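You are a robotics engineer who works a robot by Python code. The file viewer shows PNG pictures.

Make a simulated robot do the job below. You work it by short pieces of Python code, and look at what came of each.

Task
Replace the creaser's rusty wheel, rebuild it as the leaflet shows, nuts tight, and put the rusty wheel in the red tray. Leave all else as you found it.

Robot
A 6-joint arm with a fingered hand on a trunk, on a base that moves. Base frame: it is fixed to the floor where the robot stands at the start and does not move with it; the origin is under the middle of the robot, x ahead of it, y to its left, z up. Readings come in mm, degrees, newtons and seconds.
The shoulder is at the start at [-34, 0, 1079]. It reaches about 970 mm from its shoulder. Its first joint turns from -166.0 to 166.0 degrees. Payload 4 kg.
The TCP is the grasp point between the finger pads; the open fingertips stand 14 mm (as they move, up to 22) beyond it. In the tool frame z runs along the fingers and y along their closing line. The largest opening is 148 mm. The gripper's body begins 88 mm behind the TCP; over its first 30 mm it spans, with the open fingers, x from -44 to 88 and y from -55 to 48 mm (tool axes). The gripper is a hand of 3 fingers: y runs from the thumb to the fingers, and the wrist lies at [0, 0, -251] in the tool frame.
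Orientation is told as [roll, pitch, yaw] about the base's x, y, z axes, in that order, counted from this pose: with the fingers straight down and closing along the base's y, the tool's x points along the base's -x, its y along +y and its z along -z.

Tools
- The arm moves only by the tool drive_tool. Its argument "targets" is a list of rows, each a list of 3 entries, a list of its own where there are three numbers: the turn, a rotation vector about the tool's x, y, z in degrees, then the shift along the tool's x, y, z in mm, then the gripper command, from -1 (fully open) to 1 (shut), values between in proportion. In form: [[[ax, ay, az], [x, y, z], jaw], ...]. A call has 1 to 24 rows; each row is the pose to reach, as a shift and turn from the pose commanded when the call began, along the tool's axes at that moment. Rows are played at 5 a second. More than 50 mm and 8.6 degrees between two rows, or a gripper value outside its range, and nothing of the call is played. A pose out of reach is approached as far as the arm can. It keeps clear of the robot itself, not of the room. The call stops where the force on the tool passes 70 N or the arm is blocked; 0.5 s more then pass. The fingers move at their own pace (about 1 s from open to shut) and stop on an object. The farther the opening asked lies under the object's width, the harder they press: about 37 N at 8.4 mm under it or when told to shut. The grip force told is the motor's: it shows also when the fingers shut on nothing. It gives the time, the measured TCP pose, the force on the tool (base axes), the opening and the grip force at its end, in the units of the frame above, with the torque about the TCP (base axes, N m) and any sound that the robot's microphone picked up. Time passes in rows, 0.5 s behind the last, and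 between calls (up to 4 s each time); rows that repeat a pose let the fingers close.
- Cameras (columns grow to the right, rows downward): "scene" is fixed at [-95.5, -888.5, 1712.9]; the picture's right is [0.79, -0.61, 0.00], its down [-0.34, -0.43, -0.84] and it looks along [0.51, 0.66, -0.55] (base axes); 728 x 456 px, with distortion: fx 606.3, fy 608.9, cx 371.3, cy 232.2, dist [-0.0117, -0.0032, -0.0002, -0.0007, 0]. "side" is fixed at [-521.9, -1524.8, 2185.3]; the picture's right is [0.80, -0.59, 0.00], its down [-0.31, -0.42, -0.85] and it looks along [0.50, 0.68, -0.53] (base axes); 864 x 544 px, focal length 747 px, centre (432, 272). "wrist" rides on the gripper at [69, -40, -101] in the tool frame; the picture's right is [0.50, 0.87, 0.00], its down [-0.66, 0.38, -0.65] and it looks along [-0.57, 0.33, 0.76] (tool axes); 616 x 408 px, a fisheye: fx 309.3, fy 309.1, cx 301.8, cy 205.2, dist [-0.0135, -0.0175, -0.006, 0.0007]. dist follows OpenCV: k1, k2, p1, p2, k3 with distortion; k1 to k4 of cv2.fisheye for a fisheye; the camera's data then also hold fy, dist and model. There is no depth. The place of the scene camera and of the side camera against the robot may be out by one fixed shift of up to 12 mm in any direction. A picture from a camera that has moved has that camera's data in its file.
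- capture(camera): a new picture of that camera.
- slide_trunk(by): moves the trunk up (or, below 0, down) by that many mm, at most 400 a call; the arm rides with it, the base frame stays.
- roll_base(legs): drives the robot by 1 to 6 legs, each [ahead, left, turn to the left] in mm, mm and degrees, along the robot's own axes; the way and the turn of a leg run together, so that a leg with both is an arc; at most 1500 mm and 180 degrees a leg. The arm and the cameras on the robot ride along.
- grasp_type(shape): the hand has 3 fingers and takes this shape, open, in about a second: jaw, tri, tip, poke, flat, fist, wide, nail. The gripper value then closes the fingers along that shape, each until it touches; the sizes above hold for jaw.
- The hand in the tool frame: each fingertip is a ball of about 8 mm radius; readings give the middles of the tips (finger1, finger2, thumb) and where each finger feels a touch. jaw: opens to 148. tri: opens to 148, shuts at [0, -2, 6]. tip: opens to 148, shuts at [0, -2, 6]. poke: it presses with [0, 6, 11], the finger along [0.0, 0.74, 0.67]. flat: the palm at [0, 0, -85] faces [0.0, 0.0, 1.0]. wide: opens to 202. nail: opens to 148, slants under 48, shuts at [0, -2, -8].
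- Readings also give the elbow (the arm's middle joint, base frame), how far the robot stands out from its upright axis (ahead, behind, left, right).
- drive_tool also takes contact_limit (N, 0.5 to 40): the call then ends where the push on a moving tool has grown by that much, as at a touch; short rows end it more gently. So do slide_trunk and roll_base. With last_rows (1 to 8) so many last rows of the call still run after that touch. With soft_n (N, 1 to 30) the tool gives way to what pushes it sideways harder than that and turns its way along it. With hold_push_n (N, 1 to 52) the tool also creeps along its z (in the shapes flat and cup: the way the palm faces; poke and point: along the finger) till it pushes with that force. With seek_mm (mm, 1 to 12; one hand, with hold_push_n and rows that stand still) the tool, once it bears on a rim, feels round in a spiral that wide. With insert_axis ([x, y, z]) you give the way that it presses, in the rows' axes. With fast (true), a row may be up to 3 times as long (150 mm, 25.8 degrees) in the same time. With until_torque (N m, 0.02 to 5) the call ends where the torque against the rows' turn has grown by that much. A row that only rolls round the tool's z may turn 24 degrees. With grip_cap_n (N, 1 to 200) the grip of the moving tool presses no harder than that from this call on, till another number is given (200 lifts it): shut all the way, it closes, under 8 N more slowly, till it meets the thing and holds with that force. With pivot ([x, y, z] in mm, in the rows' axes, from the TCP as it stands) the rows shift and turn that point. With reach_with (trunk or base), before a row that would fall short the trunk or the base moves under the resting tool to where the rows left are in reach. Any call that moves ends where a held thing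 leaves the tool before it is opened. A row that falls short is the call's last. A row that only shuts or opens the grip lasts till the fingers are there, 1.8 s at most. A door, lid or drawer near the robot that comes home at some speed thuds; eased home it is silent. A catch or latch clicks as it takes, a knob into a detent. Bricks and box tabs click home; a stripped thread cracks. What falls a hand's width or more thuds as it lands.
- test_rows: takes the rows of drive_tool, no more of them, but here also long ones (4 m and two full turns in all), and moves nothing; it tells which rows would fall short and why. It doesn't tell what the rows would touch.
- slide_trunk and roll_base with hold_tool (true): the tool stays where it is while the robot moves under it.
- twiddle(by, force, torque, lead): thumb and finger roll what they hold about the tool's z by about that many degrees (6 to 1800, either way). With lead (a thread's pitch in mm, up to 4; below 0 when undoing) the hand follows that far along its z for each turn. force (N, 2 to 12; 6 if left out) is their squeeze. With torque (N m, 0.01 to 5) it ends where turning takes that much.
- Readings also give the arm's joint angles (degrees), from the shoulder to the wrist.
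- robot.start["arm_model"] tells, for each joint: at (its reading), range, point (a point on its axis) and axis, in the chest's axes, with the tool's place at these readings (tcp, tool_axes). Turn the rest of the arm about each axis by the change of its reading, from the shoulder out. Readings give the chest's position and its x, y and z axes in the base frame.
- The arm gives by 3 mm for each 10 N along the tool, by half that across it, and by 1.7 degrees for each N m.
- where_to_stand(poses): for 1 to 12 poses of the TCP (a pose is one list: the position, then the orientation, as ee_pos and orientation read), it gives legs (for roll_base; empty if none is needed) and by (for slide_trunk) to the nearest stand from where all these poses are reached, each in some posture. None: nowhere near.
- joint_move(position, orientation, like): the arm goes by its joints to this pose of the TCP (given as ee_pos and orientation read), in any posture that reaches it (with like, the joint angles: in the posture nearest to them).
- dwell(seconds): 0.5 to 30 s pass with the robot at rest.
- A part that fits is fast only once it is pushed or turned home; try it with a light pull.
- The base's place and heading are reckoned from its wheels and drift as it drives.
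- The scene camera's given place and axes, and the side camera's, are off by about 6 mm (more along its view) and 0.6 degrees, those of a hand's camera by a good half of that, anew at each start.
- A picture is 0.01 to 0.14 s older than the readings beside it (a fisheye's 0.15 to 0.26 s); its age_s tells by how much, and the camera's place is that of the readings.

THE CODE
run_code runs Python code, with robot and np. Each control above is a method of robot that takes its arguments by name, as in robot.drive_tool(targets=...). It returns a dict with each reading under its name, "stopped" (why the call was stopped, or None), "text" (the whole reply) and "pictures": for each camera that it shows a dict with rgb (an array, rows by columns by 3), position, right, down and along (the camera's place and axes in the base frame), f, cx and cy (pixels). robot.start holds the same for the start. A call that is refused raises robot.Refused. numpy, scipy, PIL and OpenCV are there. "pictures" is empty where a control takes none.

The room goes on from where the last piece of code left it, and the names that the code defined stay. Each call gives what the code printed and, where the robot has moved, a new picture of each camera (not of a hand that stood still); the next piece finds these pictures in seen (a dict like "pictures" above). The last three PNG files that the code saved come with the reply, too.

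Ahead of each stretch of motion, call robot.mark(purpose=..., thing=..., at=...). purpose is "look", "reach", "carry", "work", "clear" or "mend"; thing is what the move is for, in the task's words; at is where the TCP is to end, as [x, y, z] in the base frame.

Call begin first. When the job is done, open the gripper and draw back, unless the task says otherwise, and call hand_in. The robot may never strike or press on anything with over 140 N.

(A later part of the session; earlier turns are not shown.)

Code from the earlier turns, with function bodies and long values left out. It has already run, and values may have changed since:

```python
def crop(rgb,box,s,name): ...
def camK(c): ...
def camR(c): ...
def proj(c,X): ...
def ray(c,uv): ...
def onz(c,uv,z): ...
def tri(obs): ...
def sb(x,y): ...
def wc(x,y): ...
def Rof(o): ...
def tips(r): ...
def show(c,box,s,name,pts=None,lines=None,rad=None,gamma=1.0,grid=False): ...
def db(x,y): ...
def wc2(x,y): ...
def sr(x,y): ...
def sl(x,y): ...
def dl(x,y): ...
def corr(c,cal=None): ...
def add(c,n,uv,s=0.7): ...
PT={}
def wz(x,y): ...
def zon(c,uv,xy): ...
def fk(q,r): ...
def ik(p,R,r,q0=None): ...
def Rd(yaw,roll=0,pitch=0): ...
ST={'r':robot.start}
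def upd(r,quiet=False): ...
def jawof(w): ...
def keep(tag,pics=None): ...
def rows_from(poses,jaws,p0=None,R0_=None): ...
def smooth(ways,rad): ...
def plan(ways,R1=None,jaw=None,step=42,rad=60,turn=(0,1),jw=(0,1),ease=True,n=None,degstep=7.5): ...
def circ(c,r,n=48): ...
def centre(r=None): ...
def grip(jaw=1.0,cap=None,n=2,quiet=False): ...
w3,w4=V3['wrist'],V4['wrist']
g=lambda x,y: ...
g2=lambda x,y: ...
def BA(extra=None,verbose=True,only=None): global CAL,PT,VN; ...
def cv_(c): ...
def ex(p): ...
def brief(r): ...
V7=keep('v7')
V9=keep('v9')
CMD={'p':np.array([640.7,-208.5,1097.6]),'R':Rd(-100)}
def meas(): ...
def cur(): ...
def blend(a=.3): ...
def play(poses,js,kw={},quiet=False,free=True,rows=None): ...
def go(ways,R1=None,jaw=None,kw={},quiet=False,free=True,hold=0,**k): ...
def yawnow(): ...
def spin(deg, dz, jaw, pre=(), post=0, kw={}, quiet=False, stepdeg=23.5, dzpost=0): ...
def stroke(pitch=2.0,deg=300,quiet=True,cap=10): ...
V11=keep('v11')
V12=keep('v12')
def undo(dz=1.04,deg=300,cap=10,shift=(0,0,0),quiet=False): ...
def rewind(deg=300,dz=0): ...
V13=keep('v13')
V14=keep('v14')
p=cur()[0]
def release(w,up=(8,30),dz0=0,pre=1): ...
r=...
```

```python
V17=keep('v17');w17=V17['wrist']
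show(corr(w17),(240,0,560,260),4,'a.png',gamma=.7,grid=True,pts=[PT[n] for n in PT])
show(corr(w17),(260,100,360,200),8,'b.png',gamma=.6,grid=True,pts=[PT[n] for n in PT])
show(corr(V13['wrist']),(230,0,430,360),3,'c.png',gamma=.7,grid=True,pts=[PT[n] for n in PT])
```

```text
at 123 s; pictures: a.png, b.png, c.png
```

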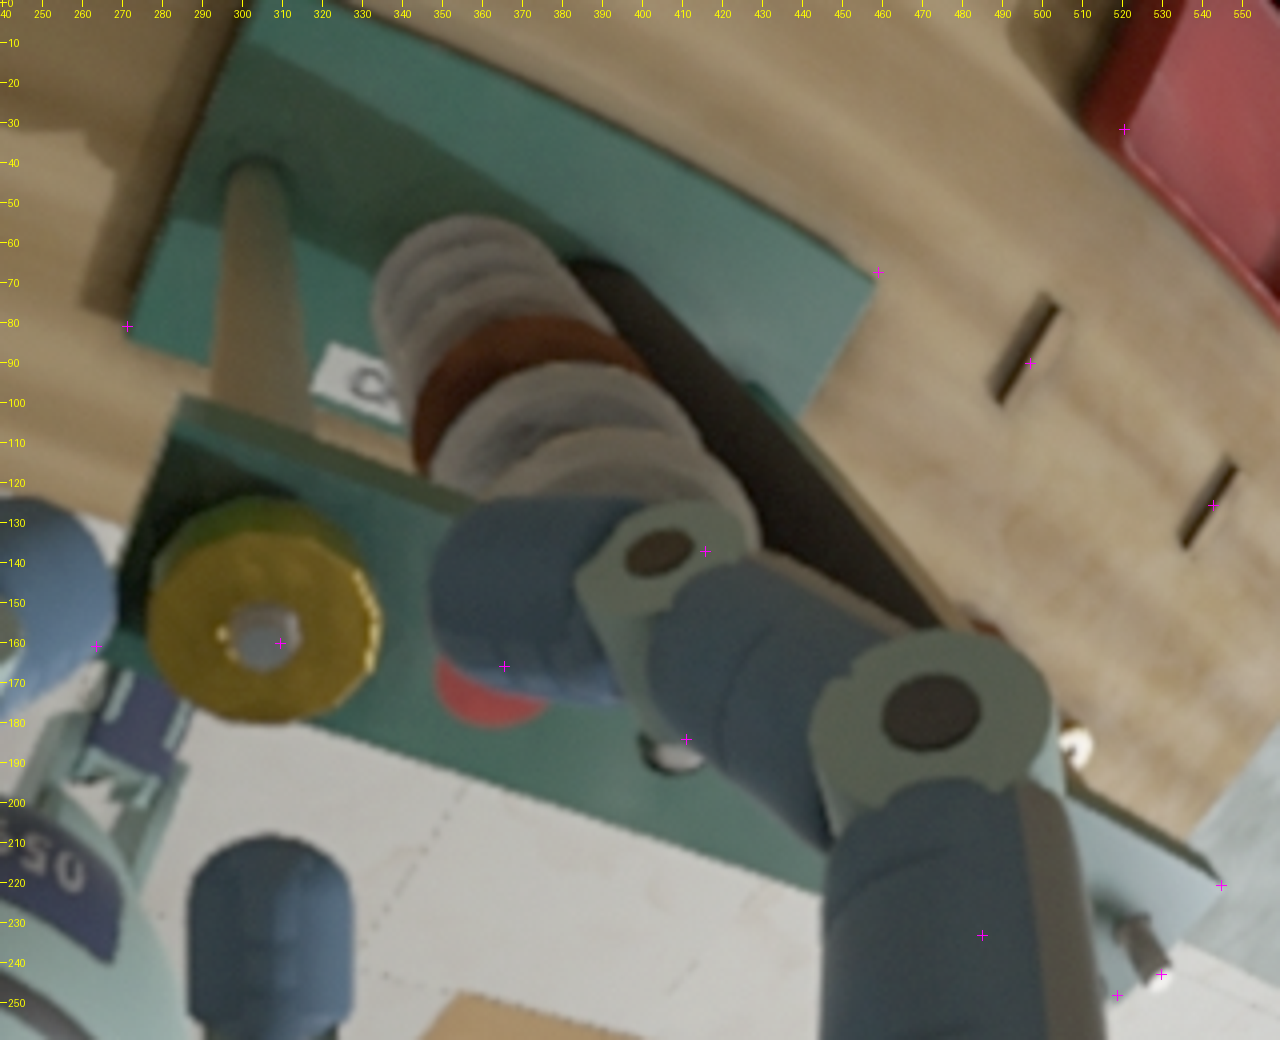

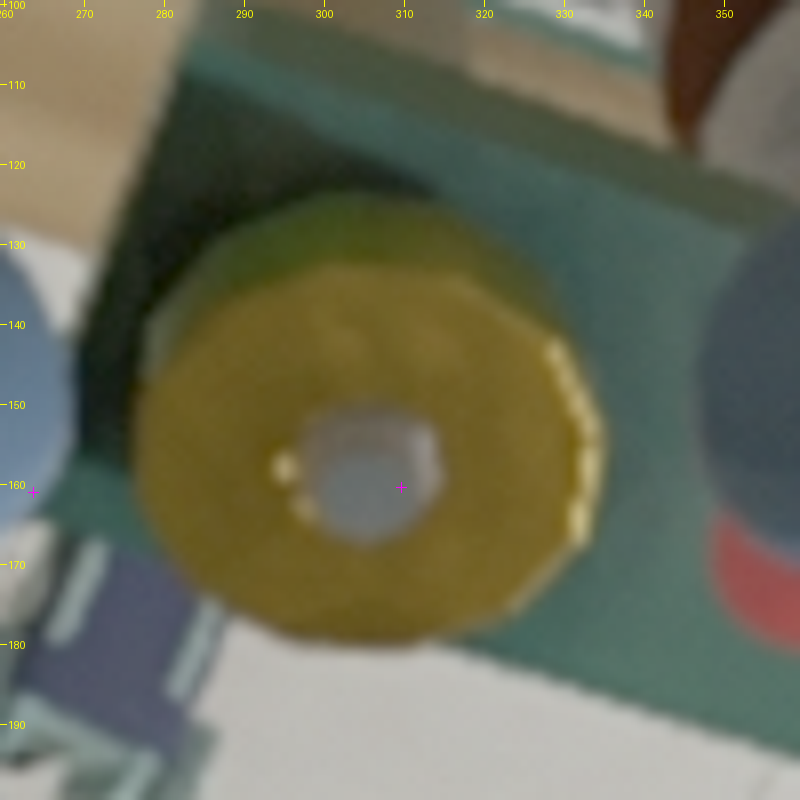

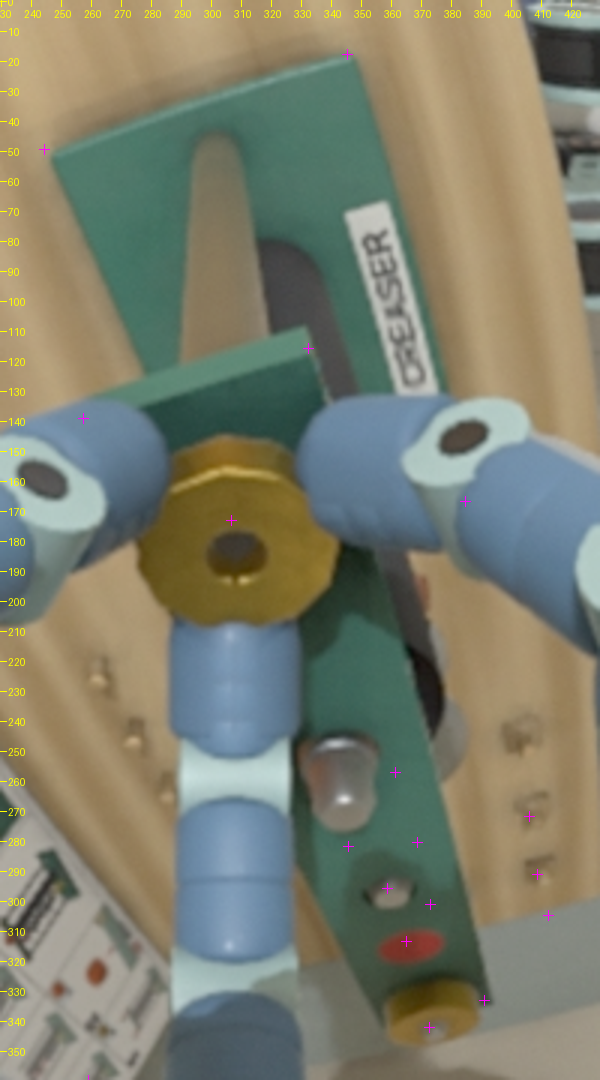

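```python
add(w17,'studL',(305,161.3),1);add(w17,'bFL',(270.5,83.3),1);add(w17,'bBR',(458,69.5),1);add(w17,'barBR',(545,221),1.5);add(w17,'barFL',(264,164),1.5);add(w17,'studR',(528.5,244),1.5);add(w17,'dot',(362.5,169),2)
w13=V13['wrist'];h=lambda x,y:(230+x/3-.5,y/3-.5)
for n,u in [('bBR',h(51,158)),('bFR',h(356,57)),('barFR',h(308,352)),('dot',h(412,946)),('studL',h(434,1030)),('barFL',h(491,1005)),('spin',h(391,892))]: add(w13,n,u,1.2)
add(V7['wrist'],'studR',(305.8,184),1);add(V9['wrist'],'studR',(306.3,183),1);add(V12['wrist'],'studR',(304.2,181.3),1);add(V11['wrist'],'studR',(307.3,171),1)
add(V7['wrist'],'barFR',(261.5,190.3),1);add(V9['wrist'],'barFR',(262.5,189.3),1)
ex1=ex
def ex(p): return ex1(p)+[(p['barFR'][2]-1080.5)/.8,(p['bFR'][2]-819)/1.5]
BA(ex)
```

```text
scene [-8.27, -9.53, -4.26, 0.6, -0.13, 0.45]
side [-0.48, -2.49, -4.31, 0.04, 0.27, -0.06]
wrist [-2.1, 2.01, 1.8, -0.1, -0.01, -0.07]
[[0.08, 0.5, 2.47, 0.03, 0.08, -0.08], [0.31, 1.15, -0.2, 0.08, -0.02, -0.05], [0.11, 0.22, -0.04, 0.13, 0.0, 0.06], [-0.33, -0.37, 0.76, 0.08, -0.02, 0.07], [-0.17, 0.26, -0.61, -0.05, -0.06, -0.01], [-0.3, 0.53, 0.03, 0.01, 0.01, -0.04], [0.26, 0.51, 0.14, 0.06, -0.03, 0.0], [0.22, 0.12, 0.04, -0.03, 0.08, -0.04], [0.11, -0.58, -0.02, -0.08, -0.02, -0.0], [-0.01, -0.73, -0.02, -0.1, -0.0, -0.0], [-0.04, -0.52, -0.04, -0.07, 0.01, 0.0], [-0.28, -0.34, -0.03, -0.05, 0.04, 0.01]]
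bBR [ 706.5 -220.5  819.7] +- [1.  0.9 1.1]  res [0.2, 0.2, 0.2, 0.5, 0.7, 0.1, 1.0]
bFL [545.8 -14.9 819.7] +- [1.2 1.3 1.2]  res [0.1, 0.9, 0.3, 1.2, 0.3]
bFR [ 580.1 -239.3  819.7] +- [0.8 0.8 1.1]  res [1.2, 0.3, 0.4, 1.3, 1.1, 0.3, 0.1, 1.4, 0.8]
barBR [ 659.7 -223.1 1078.7] +- [0.6 0.7 0.9]  res [0.5, 0.5, 0.2, 0.8]
barFL [ 591.5  -13.  1078.9] +- [0.6 0.8 0.8]  res [0.7, 0.6, 0.4, 1.1, 0.5, 1.7, 0.7]
barFR [ 624.6 -229.3 1078.8] +- [0.4 0.5 0.8]  res [0.5, 0.6, 2.5, 0.8, 0.7, 0.7, 1.7, 0.2, 0.3]
boardFL [402.1 405.4 809.2] +- [3.8 8.  5. ]  res [0.2, 0.3]
dot [ 616.1  -60.9 1078.9] +- [0.5 0.6 0.8]  res [1.1, 0.6, 0.2, 0.5, 0.9, 0.8, 0.5]
knobtop [ 629.2 -143.5 1101. ] +- [0.4 0.4 1. ]  res [0.3, 0.2, 0.4, 0.2, 0.3]
leafTL [ 941.3  484.6 1071.5] +- [17.8 23.8 11.8]  res [0.4, 0.4]
leafTR [1004.6   70.7 1071.5] +- [18.6 17.4 11.8]  res [0.3, 0.3]
new [568.6 356.6 825.1] +- [2.3 4.6 3.5]  res [0.2, 0.3, 0.1, 0.1]
padA [483.2 339.2 824.4] +- [2.8 5.  3.3]  res [0.1, 0.2]
padB [496.6 257.2 824.3] +- [2.1 3.8 3.2]  res [0.7, 0.5, 1.9]
padC [578.1 266.5 824.9] +- [2.1 3.9 3.2]  res [0.6, 1.3, 1.2]
padD [591.8 183.1 824.9] +- [1.9 3.3 3.3]  res [0.6, 1.0, 0.7]
rest1 [ 724.7 -304.4  812.5] +- [1.8 1.3 1.8]  res [1.6, 0.9, 1.6, 0.6, 2.2]
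rest2 [ 749.5 -441.   812. ] +- [1.8 1.3 1.9]  res [0.4, 0.4, 0.7, 0.7, 0.9]
spin [ 620.8  -90.7 1079.2] +- [0.5 0.6 1.1]  res [1.1, 0.2, 0.7, 0.4, 0.2]
studL [ 611.1  -28.1 1091.5] +- [0.5 0.7 0.8]  res [0.8, 0.3, 1.0, 0.4, 0.3, 1.2, 0.4]
studR [ 639.6 -209.5 1091.7] +- [0.3 0.4 0.8]  res [0.6, 0.6, 0.8, 0.7, 0.7, 0.5, 0.6, 0.6, 0.5]
trayBL [ 940.2 -235.6  839.5] +- [5.6 3.7 4.5]  res [0.3, 0.6, 0.9]
trayFL [ 818.6 -252.5  839.5] +- [4.9 3.5 4.5]  res [0.6, 1.4, 0.5]
at 123 s; pictures: none, as the robot has not moved
```

```python
def rel(c,uv,z):
    # place of a seen point at height z, relative to the TCP of that picture
    return onz(corr(c),uv,z)-np.array(c['r']['ee_pos'])
d=rel(w17,(305,161.3),1091.6);print(d,CMD['p'])
POSTL=np.array([611.2,-28.2])
tgt=np.r_[CMD['p'][:2]+d[:2]*.8,1096.6];print(tgt)
r=go([tgt+[0,0,5]],Rd(-180),n=2,free=False,quiet=True)
r=go([tgt],Rd(-180),kw={'contact_limit':4},step=2.6,ease=False,free=False)
robot.mark(purpose='work',thing="left nut",at=[611,-28,1103])
r=grip(1.0,20)
```

```text
[ -2.9   0.8 -23.4] [ 613.5  -28.  1115.7]
[ 611.1  -27.3 1096.6]
t 125.2 pos [612.7, -25.9, 1096.7] ori [-0.1, -0.3, 179.8] F [0.7, -0.5, -0.3] T [0.0, -0.02, -0.02] w 37.9 gf 0.0 stop None {}
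   tips [[22.9, 14.2, 6.3], [-23.6, 13.7, 5.5], [-0.6, -26.8, 5.6]] touch [[21.1, 15.8, 14.7], None, None]
t 126.5 pos [612.7, -27.5, 1095.2] ori [-0.1, -0.3, 179.8] F [0.9, 0.61, 1.73] T [0.03, -0.01, -0.01] w 21.0 gf 20.0 stop None {}
   tips [[16.6, 9.1, 4.9], [-15.6, 8.8, 6.3], [0.1, -18.0, 5.9]] touch [[12.5, 8.4, 5.9], [-11.2, 7.2, 5.5], [-1.1, -12.5, 5.7]]
   centre (array([ 613.3,  -27.8, 1089.5]), np.float64(18.288898845268843))
at 126 s; pictures: scene, wrist, side
```

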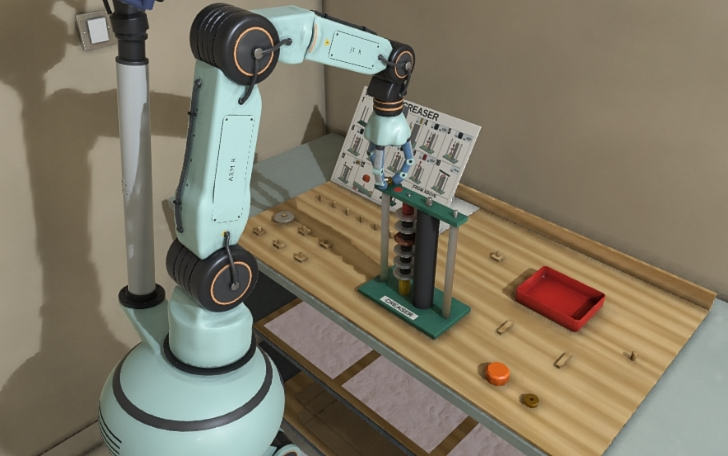

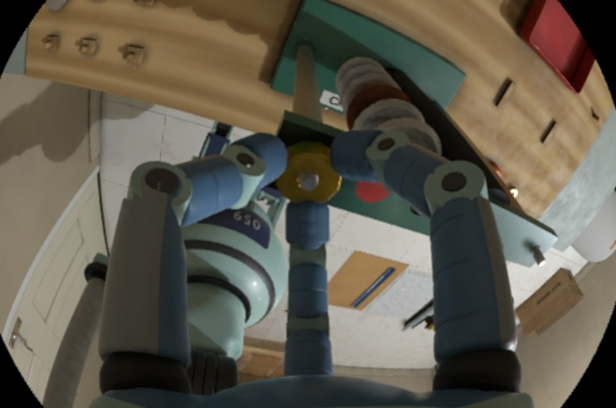

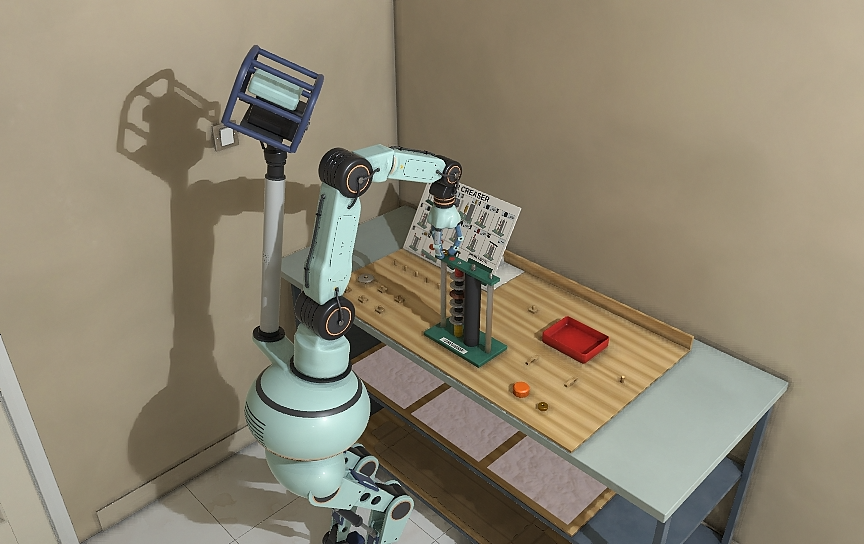

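```python
V18=keep('v18')
r=spin(6,0,1.0,stepdeg=2,post=1)
r=spin(254,0.9,1.0,post=2,kw={'until_torque':0.9});print(centre(),r['joint angles'])
```

```text
t 127.5 pos [612.6, -27.6, 1095.1] ori [-0.3, -0.3, -174.0] F [1.6, 2.8, 0.5] T [0.01, -0.01, -0.06] w 21.0 gf 19.6 stop None {}
   tips [[16.1, 9.5, 4.5], [-15.3, 9.2, 5.8], [0.1, -18.0, 5.9]] touch [[11.2, 8.5, 5.3], [-11.6, 6.8, 6.1], [-1.5, -13.5, 5.8]]
t 130.1 pos [612.3, -27.9, 1096.7] ori [-0.1, 0.1, 80.1] F [3.46, -2.6, -1.86] T [0.01, -0.03, -0.03] w 21.1 gf 19.5 stop None {}
   tips [[16.1, 9.5, 4.5], [-16.1, 8.6, 5.2], [0.1, -18.0, 5.9]] touch [[10.9, 7.9, 5.3], [-12.0, 5.7, 6.5], [-1.2, -12.7, 6.1]]
(array([ 612. ,  -28.1, 1091.5]), np.float64(18.321549331961318)) [-7.1, -1.4, 0.0, 104.4, -1.4, 67.4, -162.2]
at 130 s; pictures: scene, wrist, side
```

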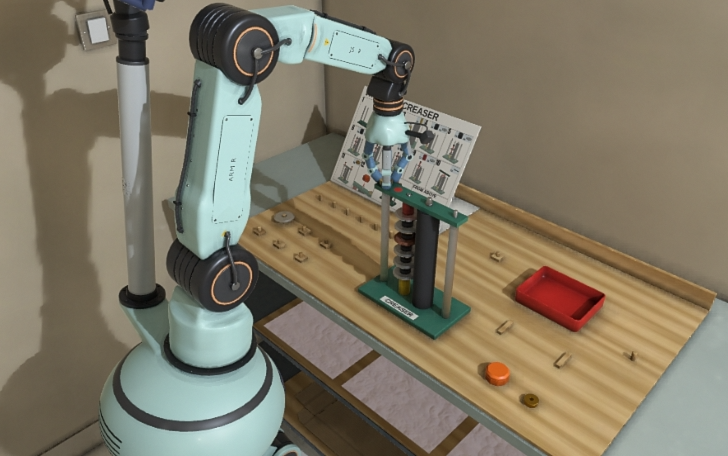

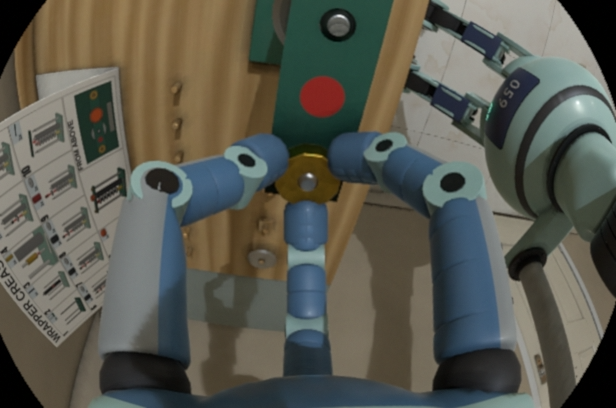

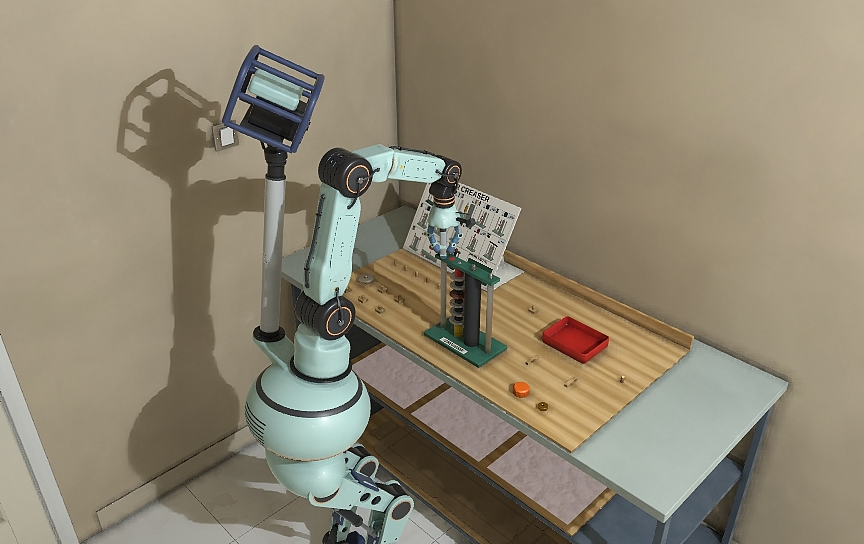

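```python
V19=keep('v19')
sh=(.6,-.4,0)
for dz in (-1.1,-1.0,-.8,-.6,-.4):
    rewind(deg=320,dz=dz);r,tz=undo(deg=320,dz=1.1,shift=sh);sh=(0,0,0)
    if tz is None or tz>8.5 or r['stopped']: break
else:
    r=go([cur()[0]+[0,0,9]],step=1.9,ease=False,hold=2,free=False,kw={'contact_limit':3.5})
```

```text
t 139.5 pos [612.8, -27.1, 1096.0] ori [0.0, 0.3, 79.8] F [0.59, 0.24, 0.09] T [0.0, 0.0, -0.04] w 22.1 gf 10.0 stop None {}
   tips [[17.1, 9.3, 5.1], [-15.0, 8.7, 6.9], [-0.7, -19.4, 5.5]] touch [[12.4, 7.5, 6.6], [-11.0, 5.3, 6.2], [-1.1, -12.9, 5.7]]
   centre (array([ 613.3,  -28.5, 1090.2]), np.float64(18.76871278826429)) touch z 6.166666666666667 cmd [ 611.7  -27.7 1097.5]
t 147.6 pos [612.8, -27.0, 1096.9] ori [0.1, 0.3, 80.1] F [2.63, -1.5, 0.1] T [-0.01, -0.04, -0.05] w 21.0 gf 9.9 stop None {}
   tips [[17.1, 9.2, 5.9], [-16.2, 8.5, 6.0], [0.2, -17.2, 5.6]] touch [[10.7, 7.5, 5.6], [-11.9, 5.7, 6.3], [-1.6, -12.6, 6.0]]
   centre (array([ 611.6,  -27.4, 1091.1]), np.float64(18.350054231243366)) touch z 5.966666666666666 cmd [ 611.7  -27.7 1097.6]
t 156.1 pos [613.0, -28.1, 1097.7] ori [0.1, 0.2, 79.9] F [1.93, -1.0, -0.1] T [0.01, 0.0, -0.03] w 20.9 gf 9.8 stop None {}
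   tips [[16.5, 10.2, 6.9], [-15.2, 9.7, 5.8], [-0.2, -17.7, 6.1]] touch [[10.4, 7.7, 5.8], [-11.9, 5.6, 6.5], [-1.8, -12.6, 6.1]]
   centre (array([ 612.2,  -28.8, 1091.4]), np.float64(18.37971239686659)) touch z 6.133333333333333 cmd [ 611.7  -27.7 1097.9]
t 164.7 pos [610.6, -26.7, 1097.9] ori [0.3, 0.3, 80.2] F [0.11, 0.5, 0.07] T [-0.01, -0.01, 0.0] w 25.0 gf 6.7 stop None {}
   tips [[16.8, 9.3, 4.7], [-17.3, 9.1, 4.5], [0.0, -19.3, 5.6]] touch [[12.3, 5.7, 4.6], [-12.1, 5.6, 5.0], [-0.7, -13.5, 6.1]]
   centre (array([ 610.6,  -26.5, 1093. ]), np.float64(19.34897651724393)) touch z 5.233333333333333 cmd [ 611.7  -27.7 1098.4]
t 173.1 pos [611.6, -27.3, 1098.9] ori [0.6, 0.1, 80.1] F [-0.14, 0.61, 0.14] T [0.02, 0.01, 0.02] w 22.7 gf 9.6 stop None {}
   tips [[16.7, 8.5, 5.9], [-16.1, 9.3, 4.9], [-0.5, -19.2, 6.7]] touch [[12.9, 4.5, 6.1], [-11.7, 4.8, 5.6], [0.2, -12.4, 6.1]]
   centre (array([ 611.9,  -27.4, 1093.1]), np.float64(18.837813146086535)) touch z 5.933333333333333 cmd [ 611.7  -27.7 1099.1]
t 174.7 pos [612.8, -27.9, 1107.0] ori [0.3, 0.1, 79.9] F [-0.26, -0.52, -0.51] T [0.01, -0.03, -0.02] w 22.7 gf 10.0 stop None {}
   tips [[15.7, 9.1, 4.8], [-16.1, 9.3, 4.9], [-0.5, -19.2, 6.7]] touch [[12.9, 4.3, 4.5], [-11.8, 4.4, 5.0], [-0.4, -14.0, 5.9]]
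at 175 s; pictures: scene, wrist, side
```

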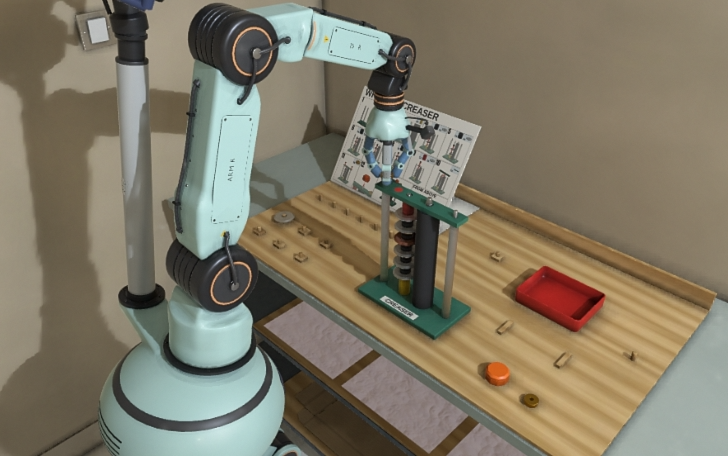

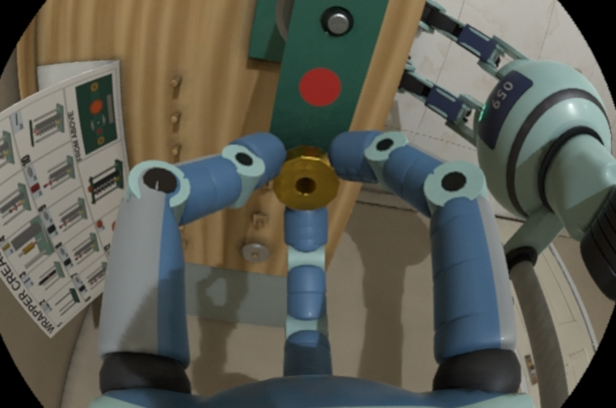

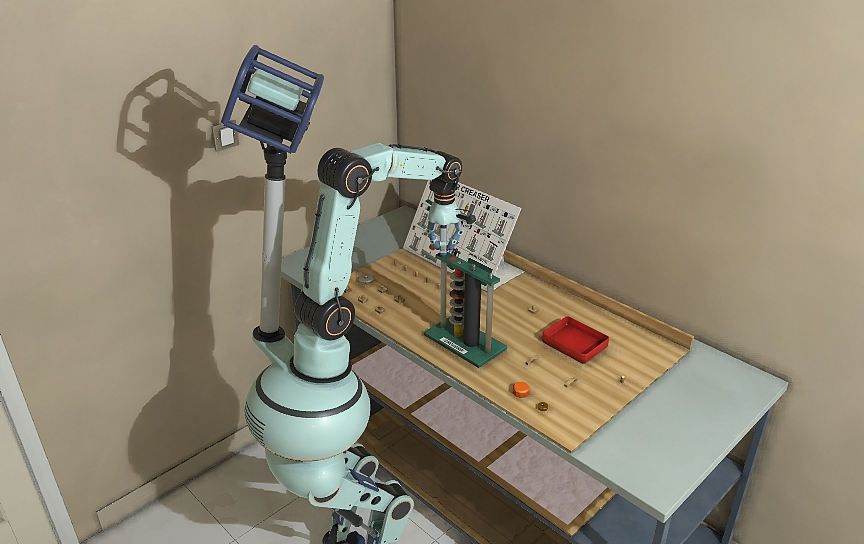

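```python
V20=keep('v20');POSTLC=np.array([611.7,-27.7])
robot.mark(purpose='carry',thing="left nut",at=[675,115,824])
p=cur()[0]
r=go([p+[0,0,30],(675,115,1135),(675,115,1075)],Rd(-20),rad=50,turn=(.1,1))
```

```text
t 178.6 pos [673.5, 115.4, 1074.0] ori [-0.3, -0.1, -20.0] F [-1.1, 0.4, -0.3] T [0.01, -0.01, 0.0] w 22.7 gf 10.2 stop None {}
   tips [[15.7, 9.1, 4.8], [-16.1, 9.3, 4.9], [-0.5, -19.2, 6.7]] touch [[13.0, 4.8, 5.3], [-12.7, 5.8, 5.0], [-0.5, -14.2, 6.1]]
at 179 s; pictures: scene, wrist, side
```

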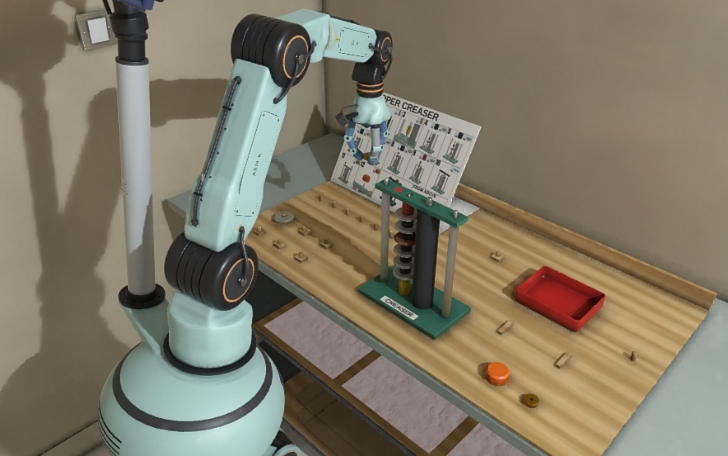

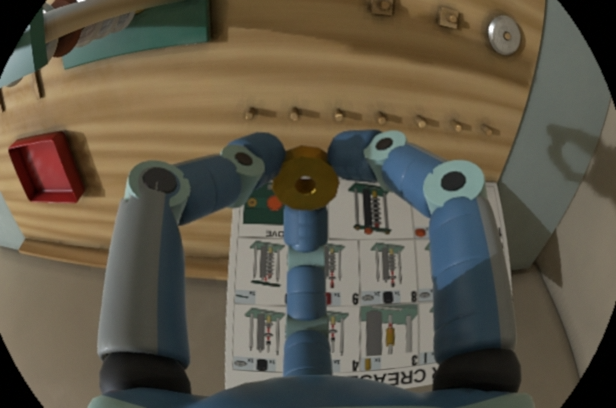

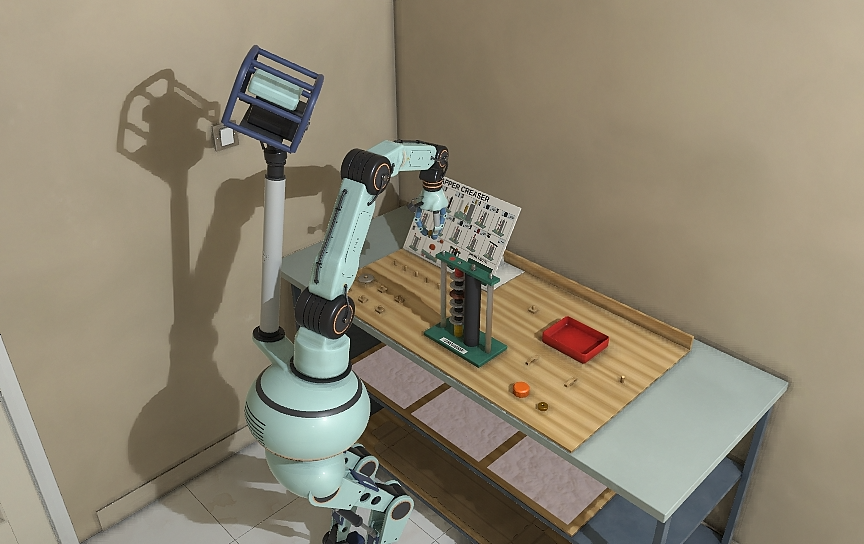

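```python
V21=keep('v21')
def avgpic(cam,n=6):
    ps=[robot.capture(camera=cam)['pictures'][cam] for i in range(n)]
    c=dict(ps[0]);c['rgb']=np.mean([p['rgb'] for p in ps],0).round().astype(np.uint8);c['name']=cam;c['r']=ST['r'];return c
w21=avgpic('wrist')
im=show(w21,(220,165,520,395),5,'a.png',gamma=.8);im.rotate(180).save('a.png')
show(corr(w21),(230,0,540,150),5,'b.png',gamma=.8,grid=True,pts=[PT[n] for n in PT])
im=show(V19['wrist'],(0,60,140,350),5,'c.png',gamma=.8);im.rotate(-90,expand=True).rotate(180).save('c.png')
```

```text
at 179 s; pictures: a.png, b.png, c.png
```

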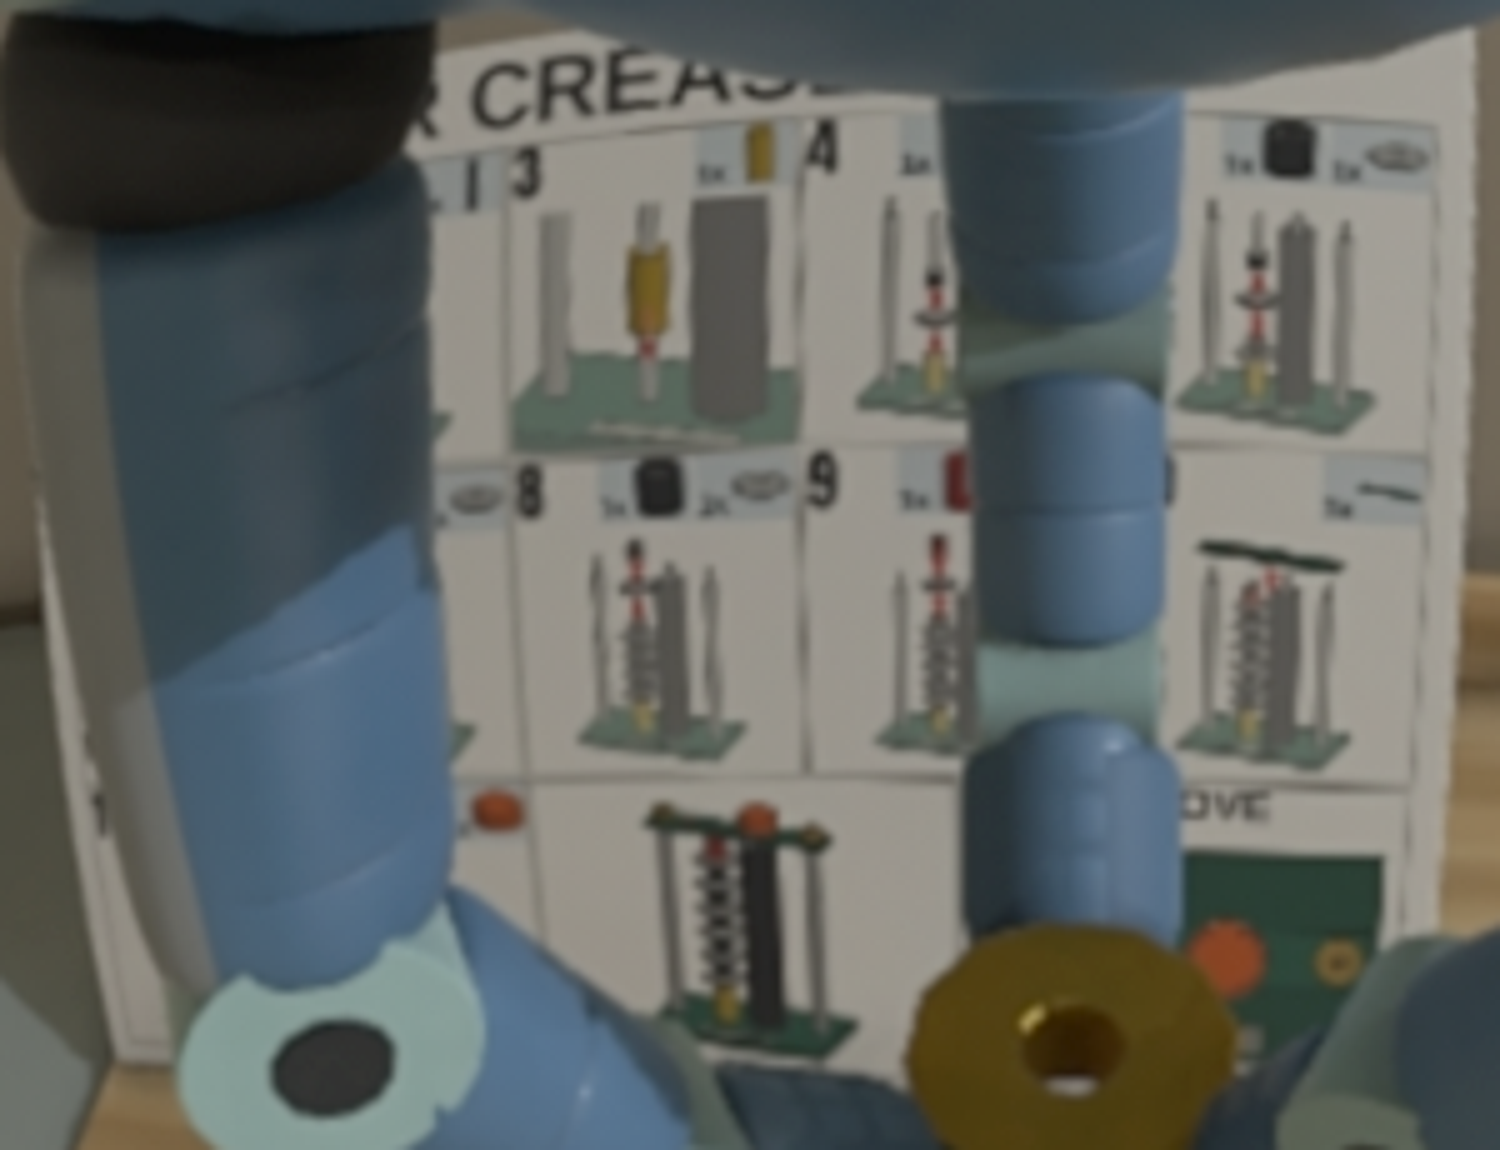

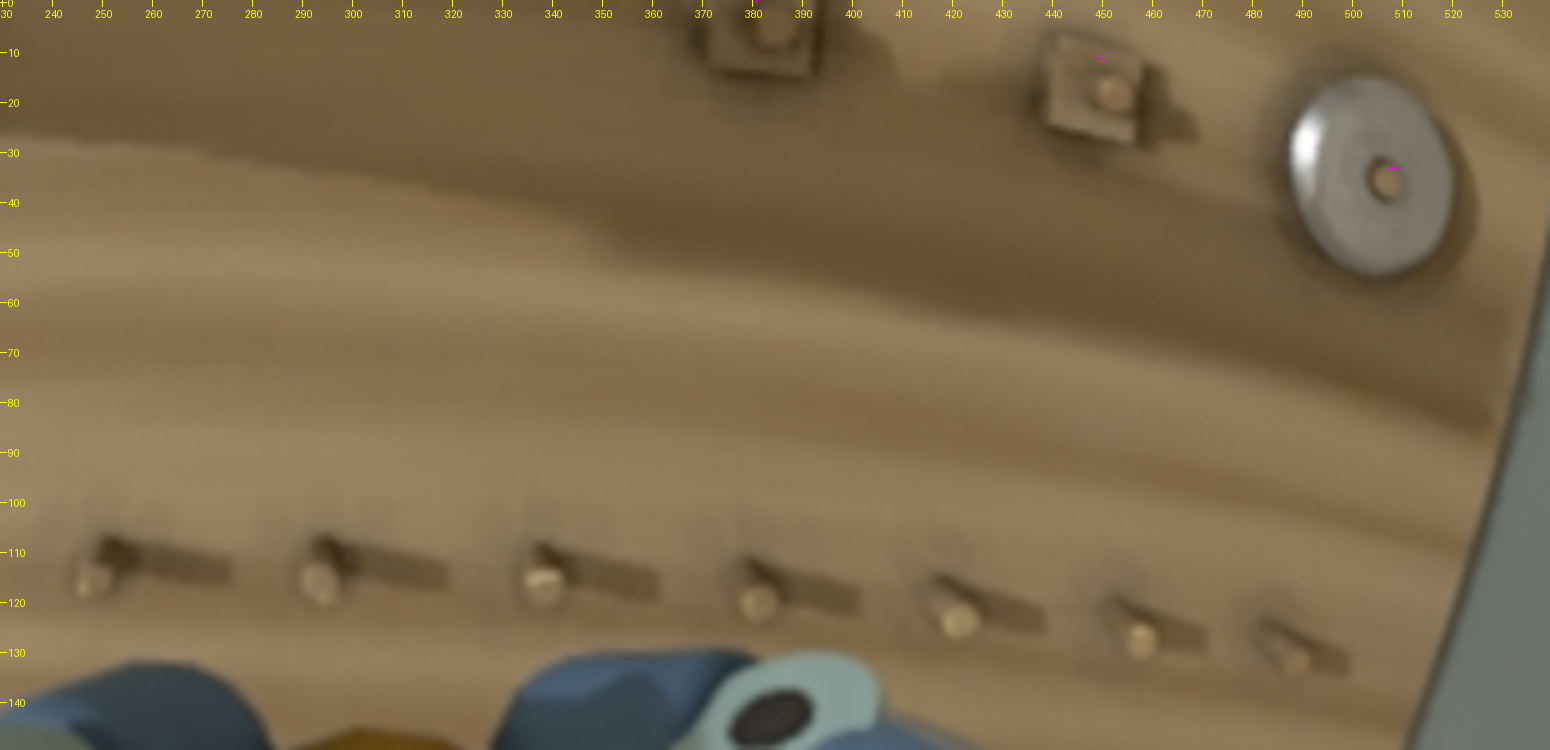

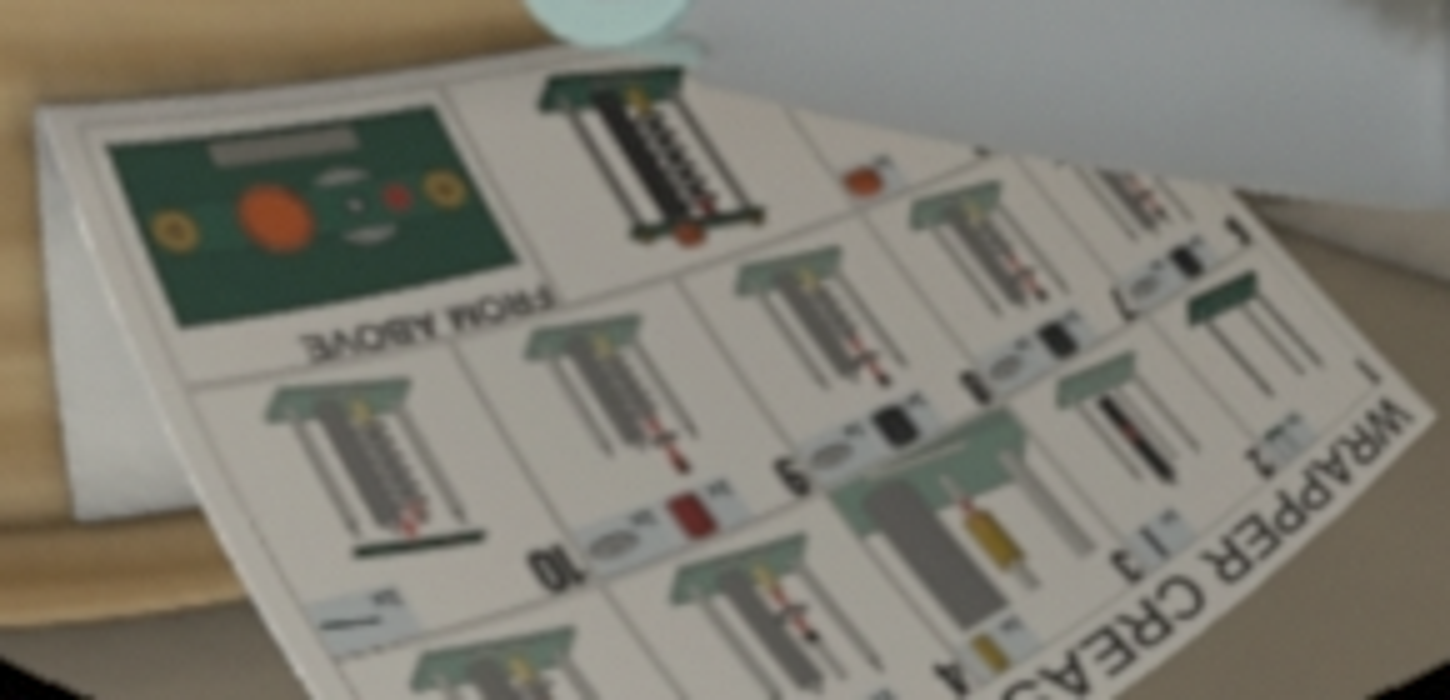

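```python
k=lambda x,y:(230+x/5-.5,y/5-.5)
w21c=corr(w21)
for i,(t,b) in enumerate([((94,580),(112,548)),((321,584),(327,547)),((545,587),(545,555)),((759,601),(752,570))]):
    B=onz(w21c,k(*b),809);print('peg',i,B,zon(w21c,k(*t),B))
add(w21,'new',k(1387,181),1);add(w21,'padC',k(1114,93),1);add(w21,'padD',k(776,27),1.2)
r=go([(675,115,834)],Rd(-20))
r=go([(675,115,818)],Rd(-20),kw={'contact_limit':3},step=2.5,ease=False)
```

```text
peg 0 [760.8  61.7 809. ] [760.5  60.4 830.6]
peg 1 [752.2 115.9 809. ] [752.3 115.  832.6]
peg 2 [744.2 170.6 809. ] [745.  168.9 828.2]
peg 3 [736.6 224.7 809. ] [738.1 223.1 826.2]
t 180.5 pos [672.4, 114.0, 832.9] ori [-0.1, 0.1, -20.0] F [0.3, -0.1, -1.0] T [-0.03, 0.0, 0.03] w 22.7 gf 9.8 stop None {}
   tips [[15.7, 9.1, 4.8], [-17.1, 8.3, 5.0], [-0.5, -19.2, 6.7]] touch [[13.7, 4.5, 4.3], [-12.4, 5.0, 5.1], [-0.1, -13.9, 5.5]]
t 182.2 pos [676.8, 114.5, 823.2] ori [-0.1, 0.0, -20.0] F [0.4, 0.8, 0.3] T [-0.03, 0.0, -0.02] w 22.8 gf 9.6 stop stopped in row 6: the force on the tool changed by as much as was asked; the commanded pose now lies on the row's line, as far along as the tool got {}
   tips [[15.6, 7.9, 4.4], [-17.1, 8.3, 5.0], [-0.5, -19.2, 6.7]] touch [[13.0, 5.2, 4.9], [-13.0, 5.1, 4.3], [0.0, -14.4, 7.2]]
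at 182 s; pictures: scene, wrist, side
```

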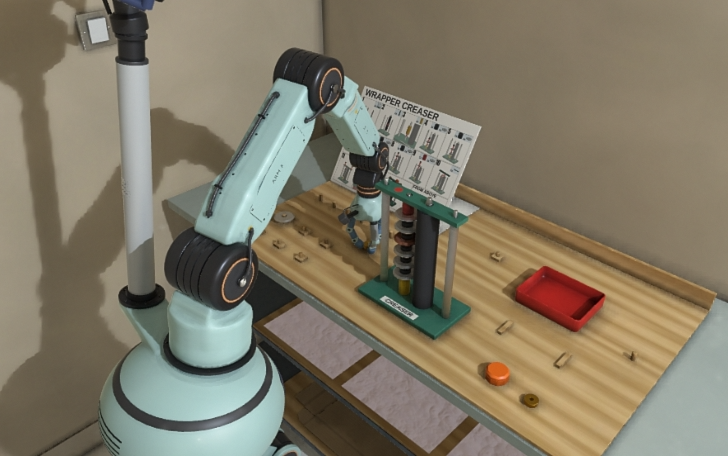

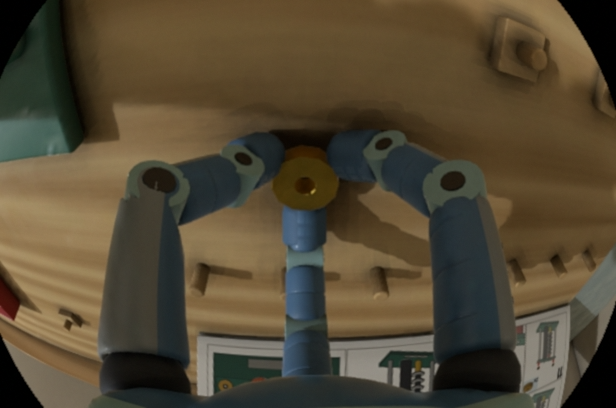

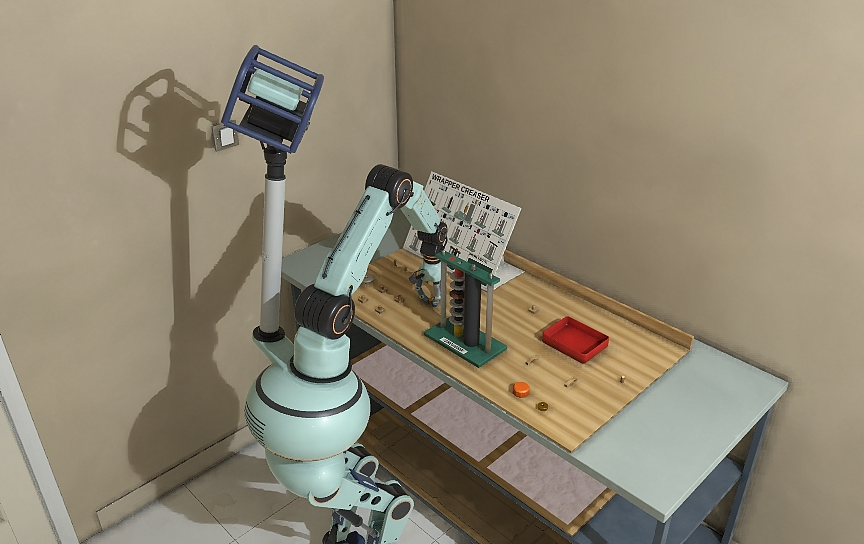

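```python
V22=keep('v22');NUTL1=(cur(),centre()[0])
AX=8.93;ua=np.array([np.cos(np.radians(AX)),np.sin(np.radians(AX)),0]);ub=np.array([-ua[1],ua[0],0])
BARC=np.r_[(PT['studL'][:2]+PT['studR'][:2])/2,0]+[.4,.2,0];print(BARC)
robot.mark(purpose='clear',thing="left nut",at=[675,115,855])
r=release(40,dz0=0.3)
G=BARC+8.7*ua
robot.mark(purpose='reach',thing="top bar",at=[G[0],G[1],1082])
r=go([(675,115,1150),(G[0],G[1],1150),(G[0],G[1],1122)],Rd(AX-90),jawof(84),rad=70,turn=(.2,.95),jw=(.5,1))
```

```text
[ 625.8 -118.6    0. ]
t 183.9 pos [676.1, 114.5, 854.3] ori [-0.1, 0.0, -20.0] F [-1.1, -0.4, 0.0] T [0.04, 0.02, -0.01] w 40.3 gf 0.1 stop None {}
   tips [[23.6, 13.7, 6.0], [-23.8, 13.8, 5.8], [0.2, -29.1, 5.9]] touch None
t 187.3 pos [635.1, -116.9, 1122.7] ori [-0.4, 0.4, -81.2] F [-0.1, 0.5, -0.2] T [0.02, -0.01, -0.02] w 83.4 gf 0.0 stop None {}
   tips [[42.8, 24.7, 6.1], [-42.8, 25.4, 5.8], [-0.1, -50.1, 6.7]] touch None
at 187 s; pictures: scene, wrist, side
```

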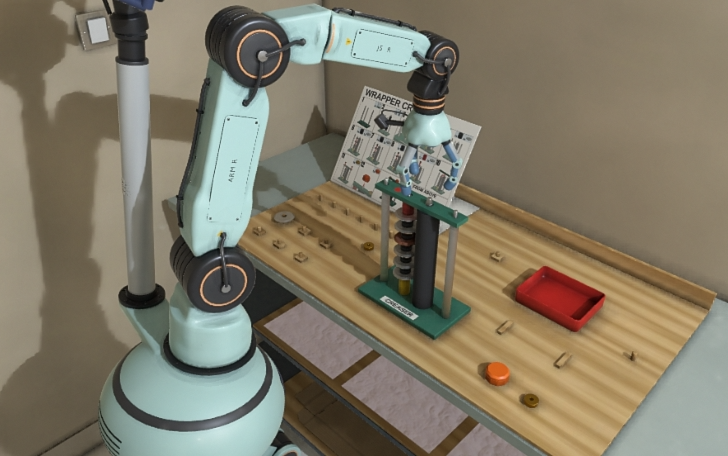

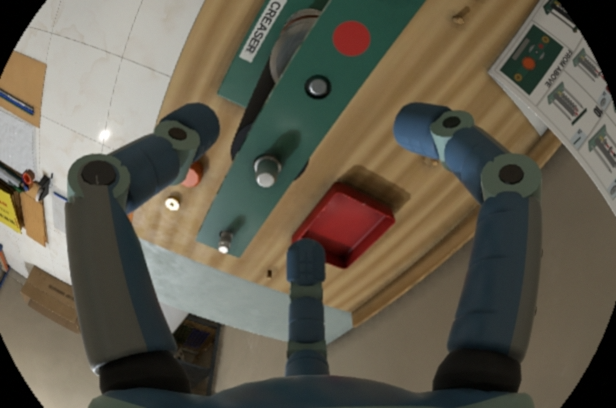

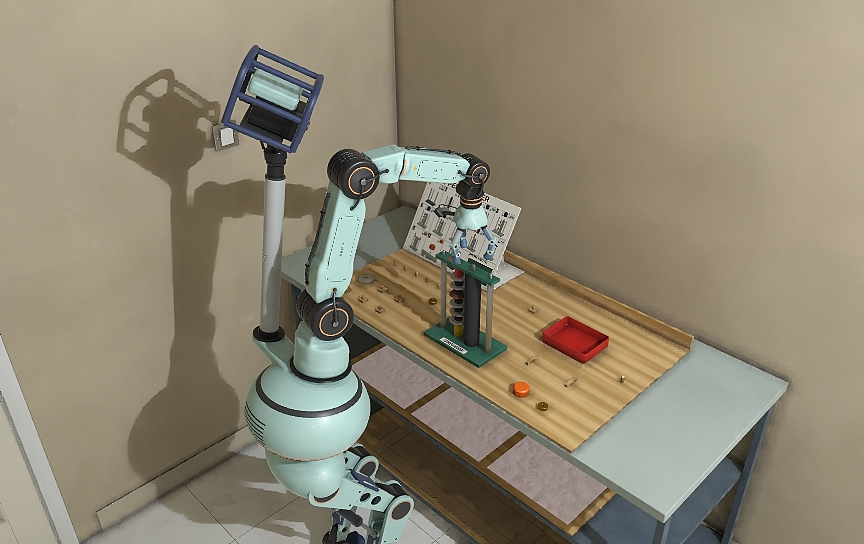

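```python
V23=keep('v23');w23=V23['wrist']
def rect(c,hl,hw,z,n=12):
    P_=[c+ub*hl+ua*hw,c-ub*hl+ua*hw,c-ub*hl-ua*hw,c+ub*hl-ua*hw,c+ub*hl+ua*hw]
    return np.array([a+(b-a)*t+[0,0,z] for a,b in zip(P_[:-1],P_[1:]) for t in np.linspace(0,1,n)])
C0=np.r_[(PT['studL'][:2]+PT['studR'][:2])/2,0]
L=[rect(C0,109.5,17.7,1079),rect(C0,109.5,17.7,1069),circ([629.2,-143.5,1062],23.5)]
show(corr(w23),(170,0,430,280),4.5,'a.png',gamma=.7,grid=True,pts=[PT[n] for n in PT],lines=L)
show(corr(w3),(230,60,450,200),5,'b.png',gamma=.7,grid=True,lines=L)
show(corr(V21['scene']),(365,170,480,260),9,'c.png',gamma=.8,grid=True,lines=L+[circ([620.8,-90.7,z],27) for z in (1030,999,968)])
```

```text
at 187 s; pictures: a.png, b.png, c.png
```

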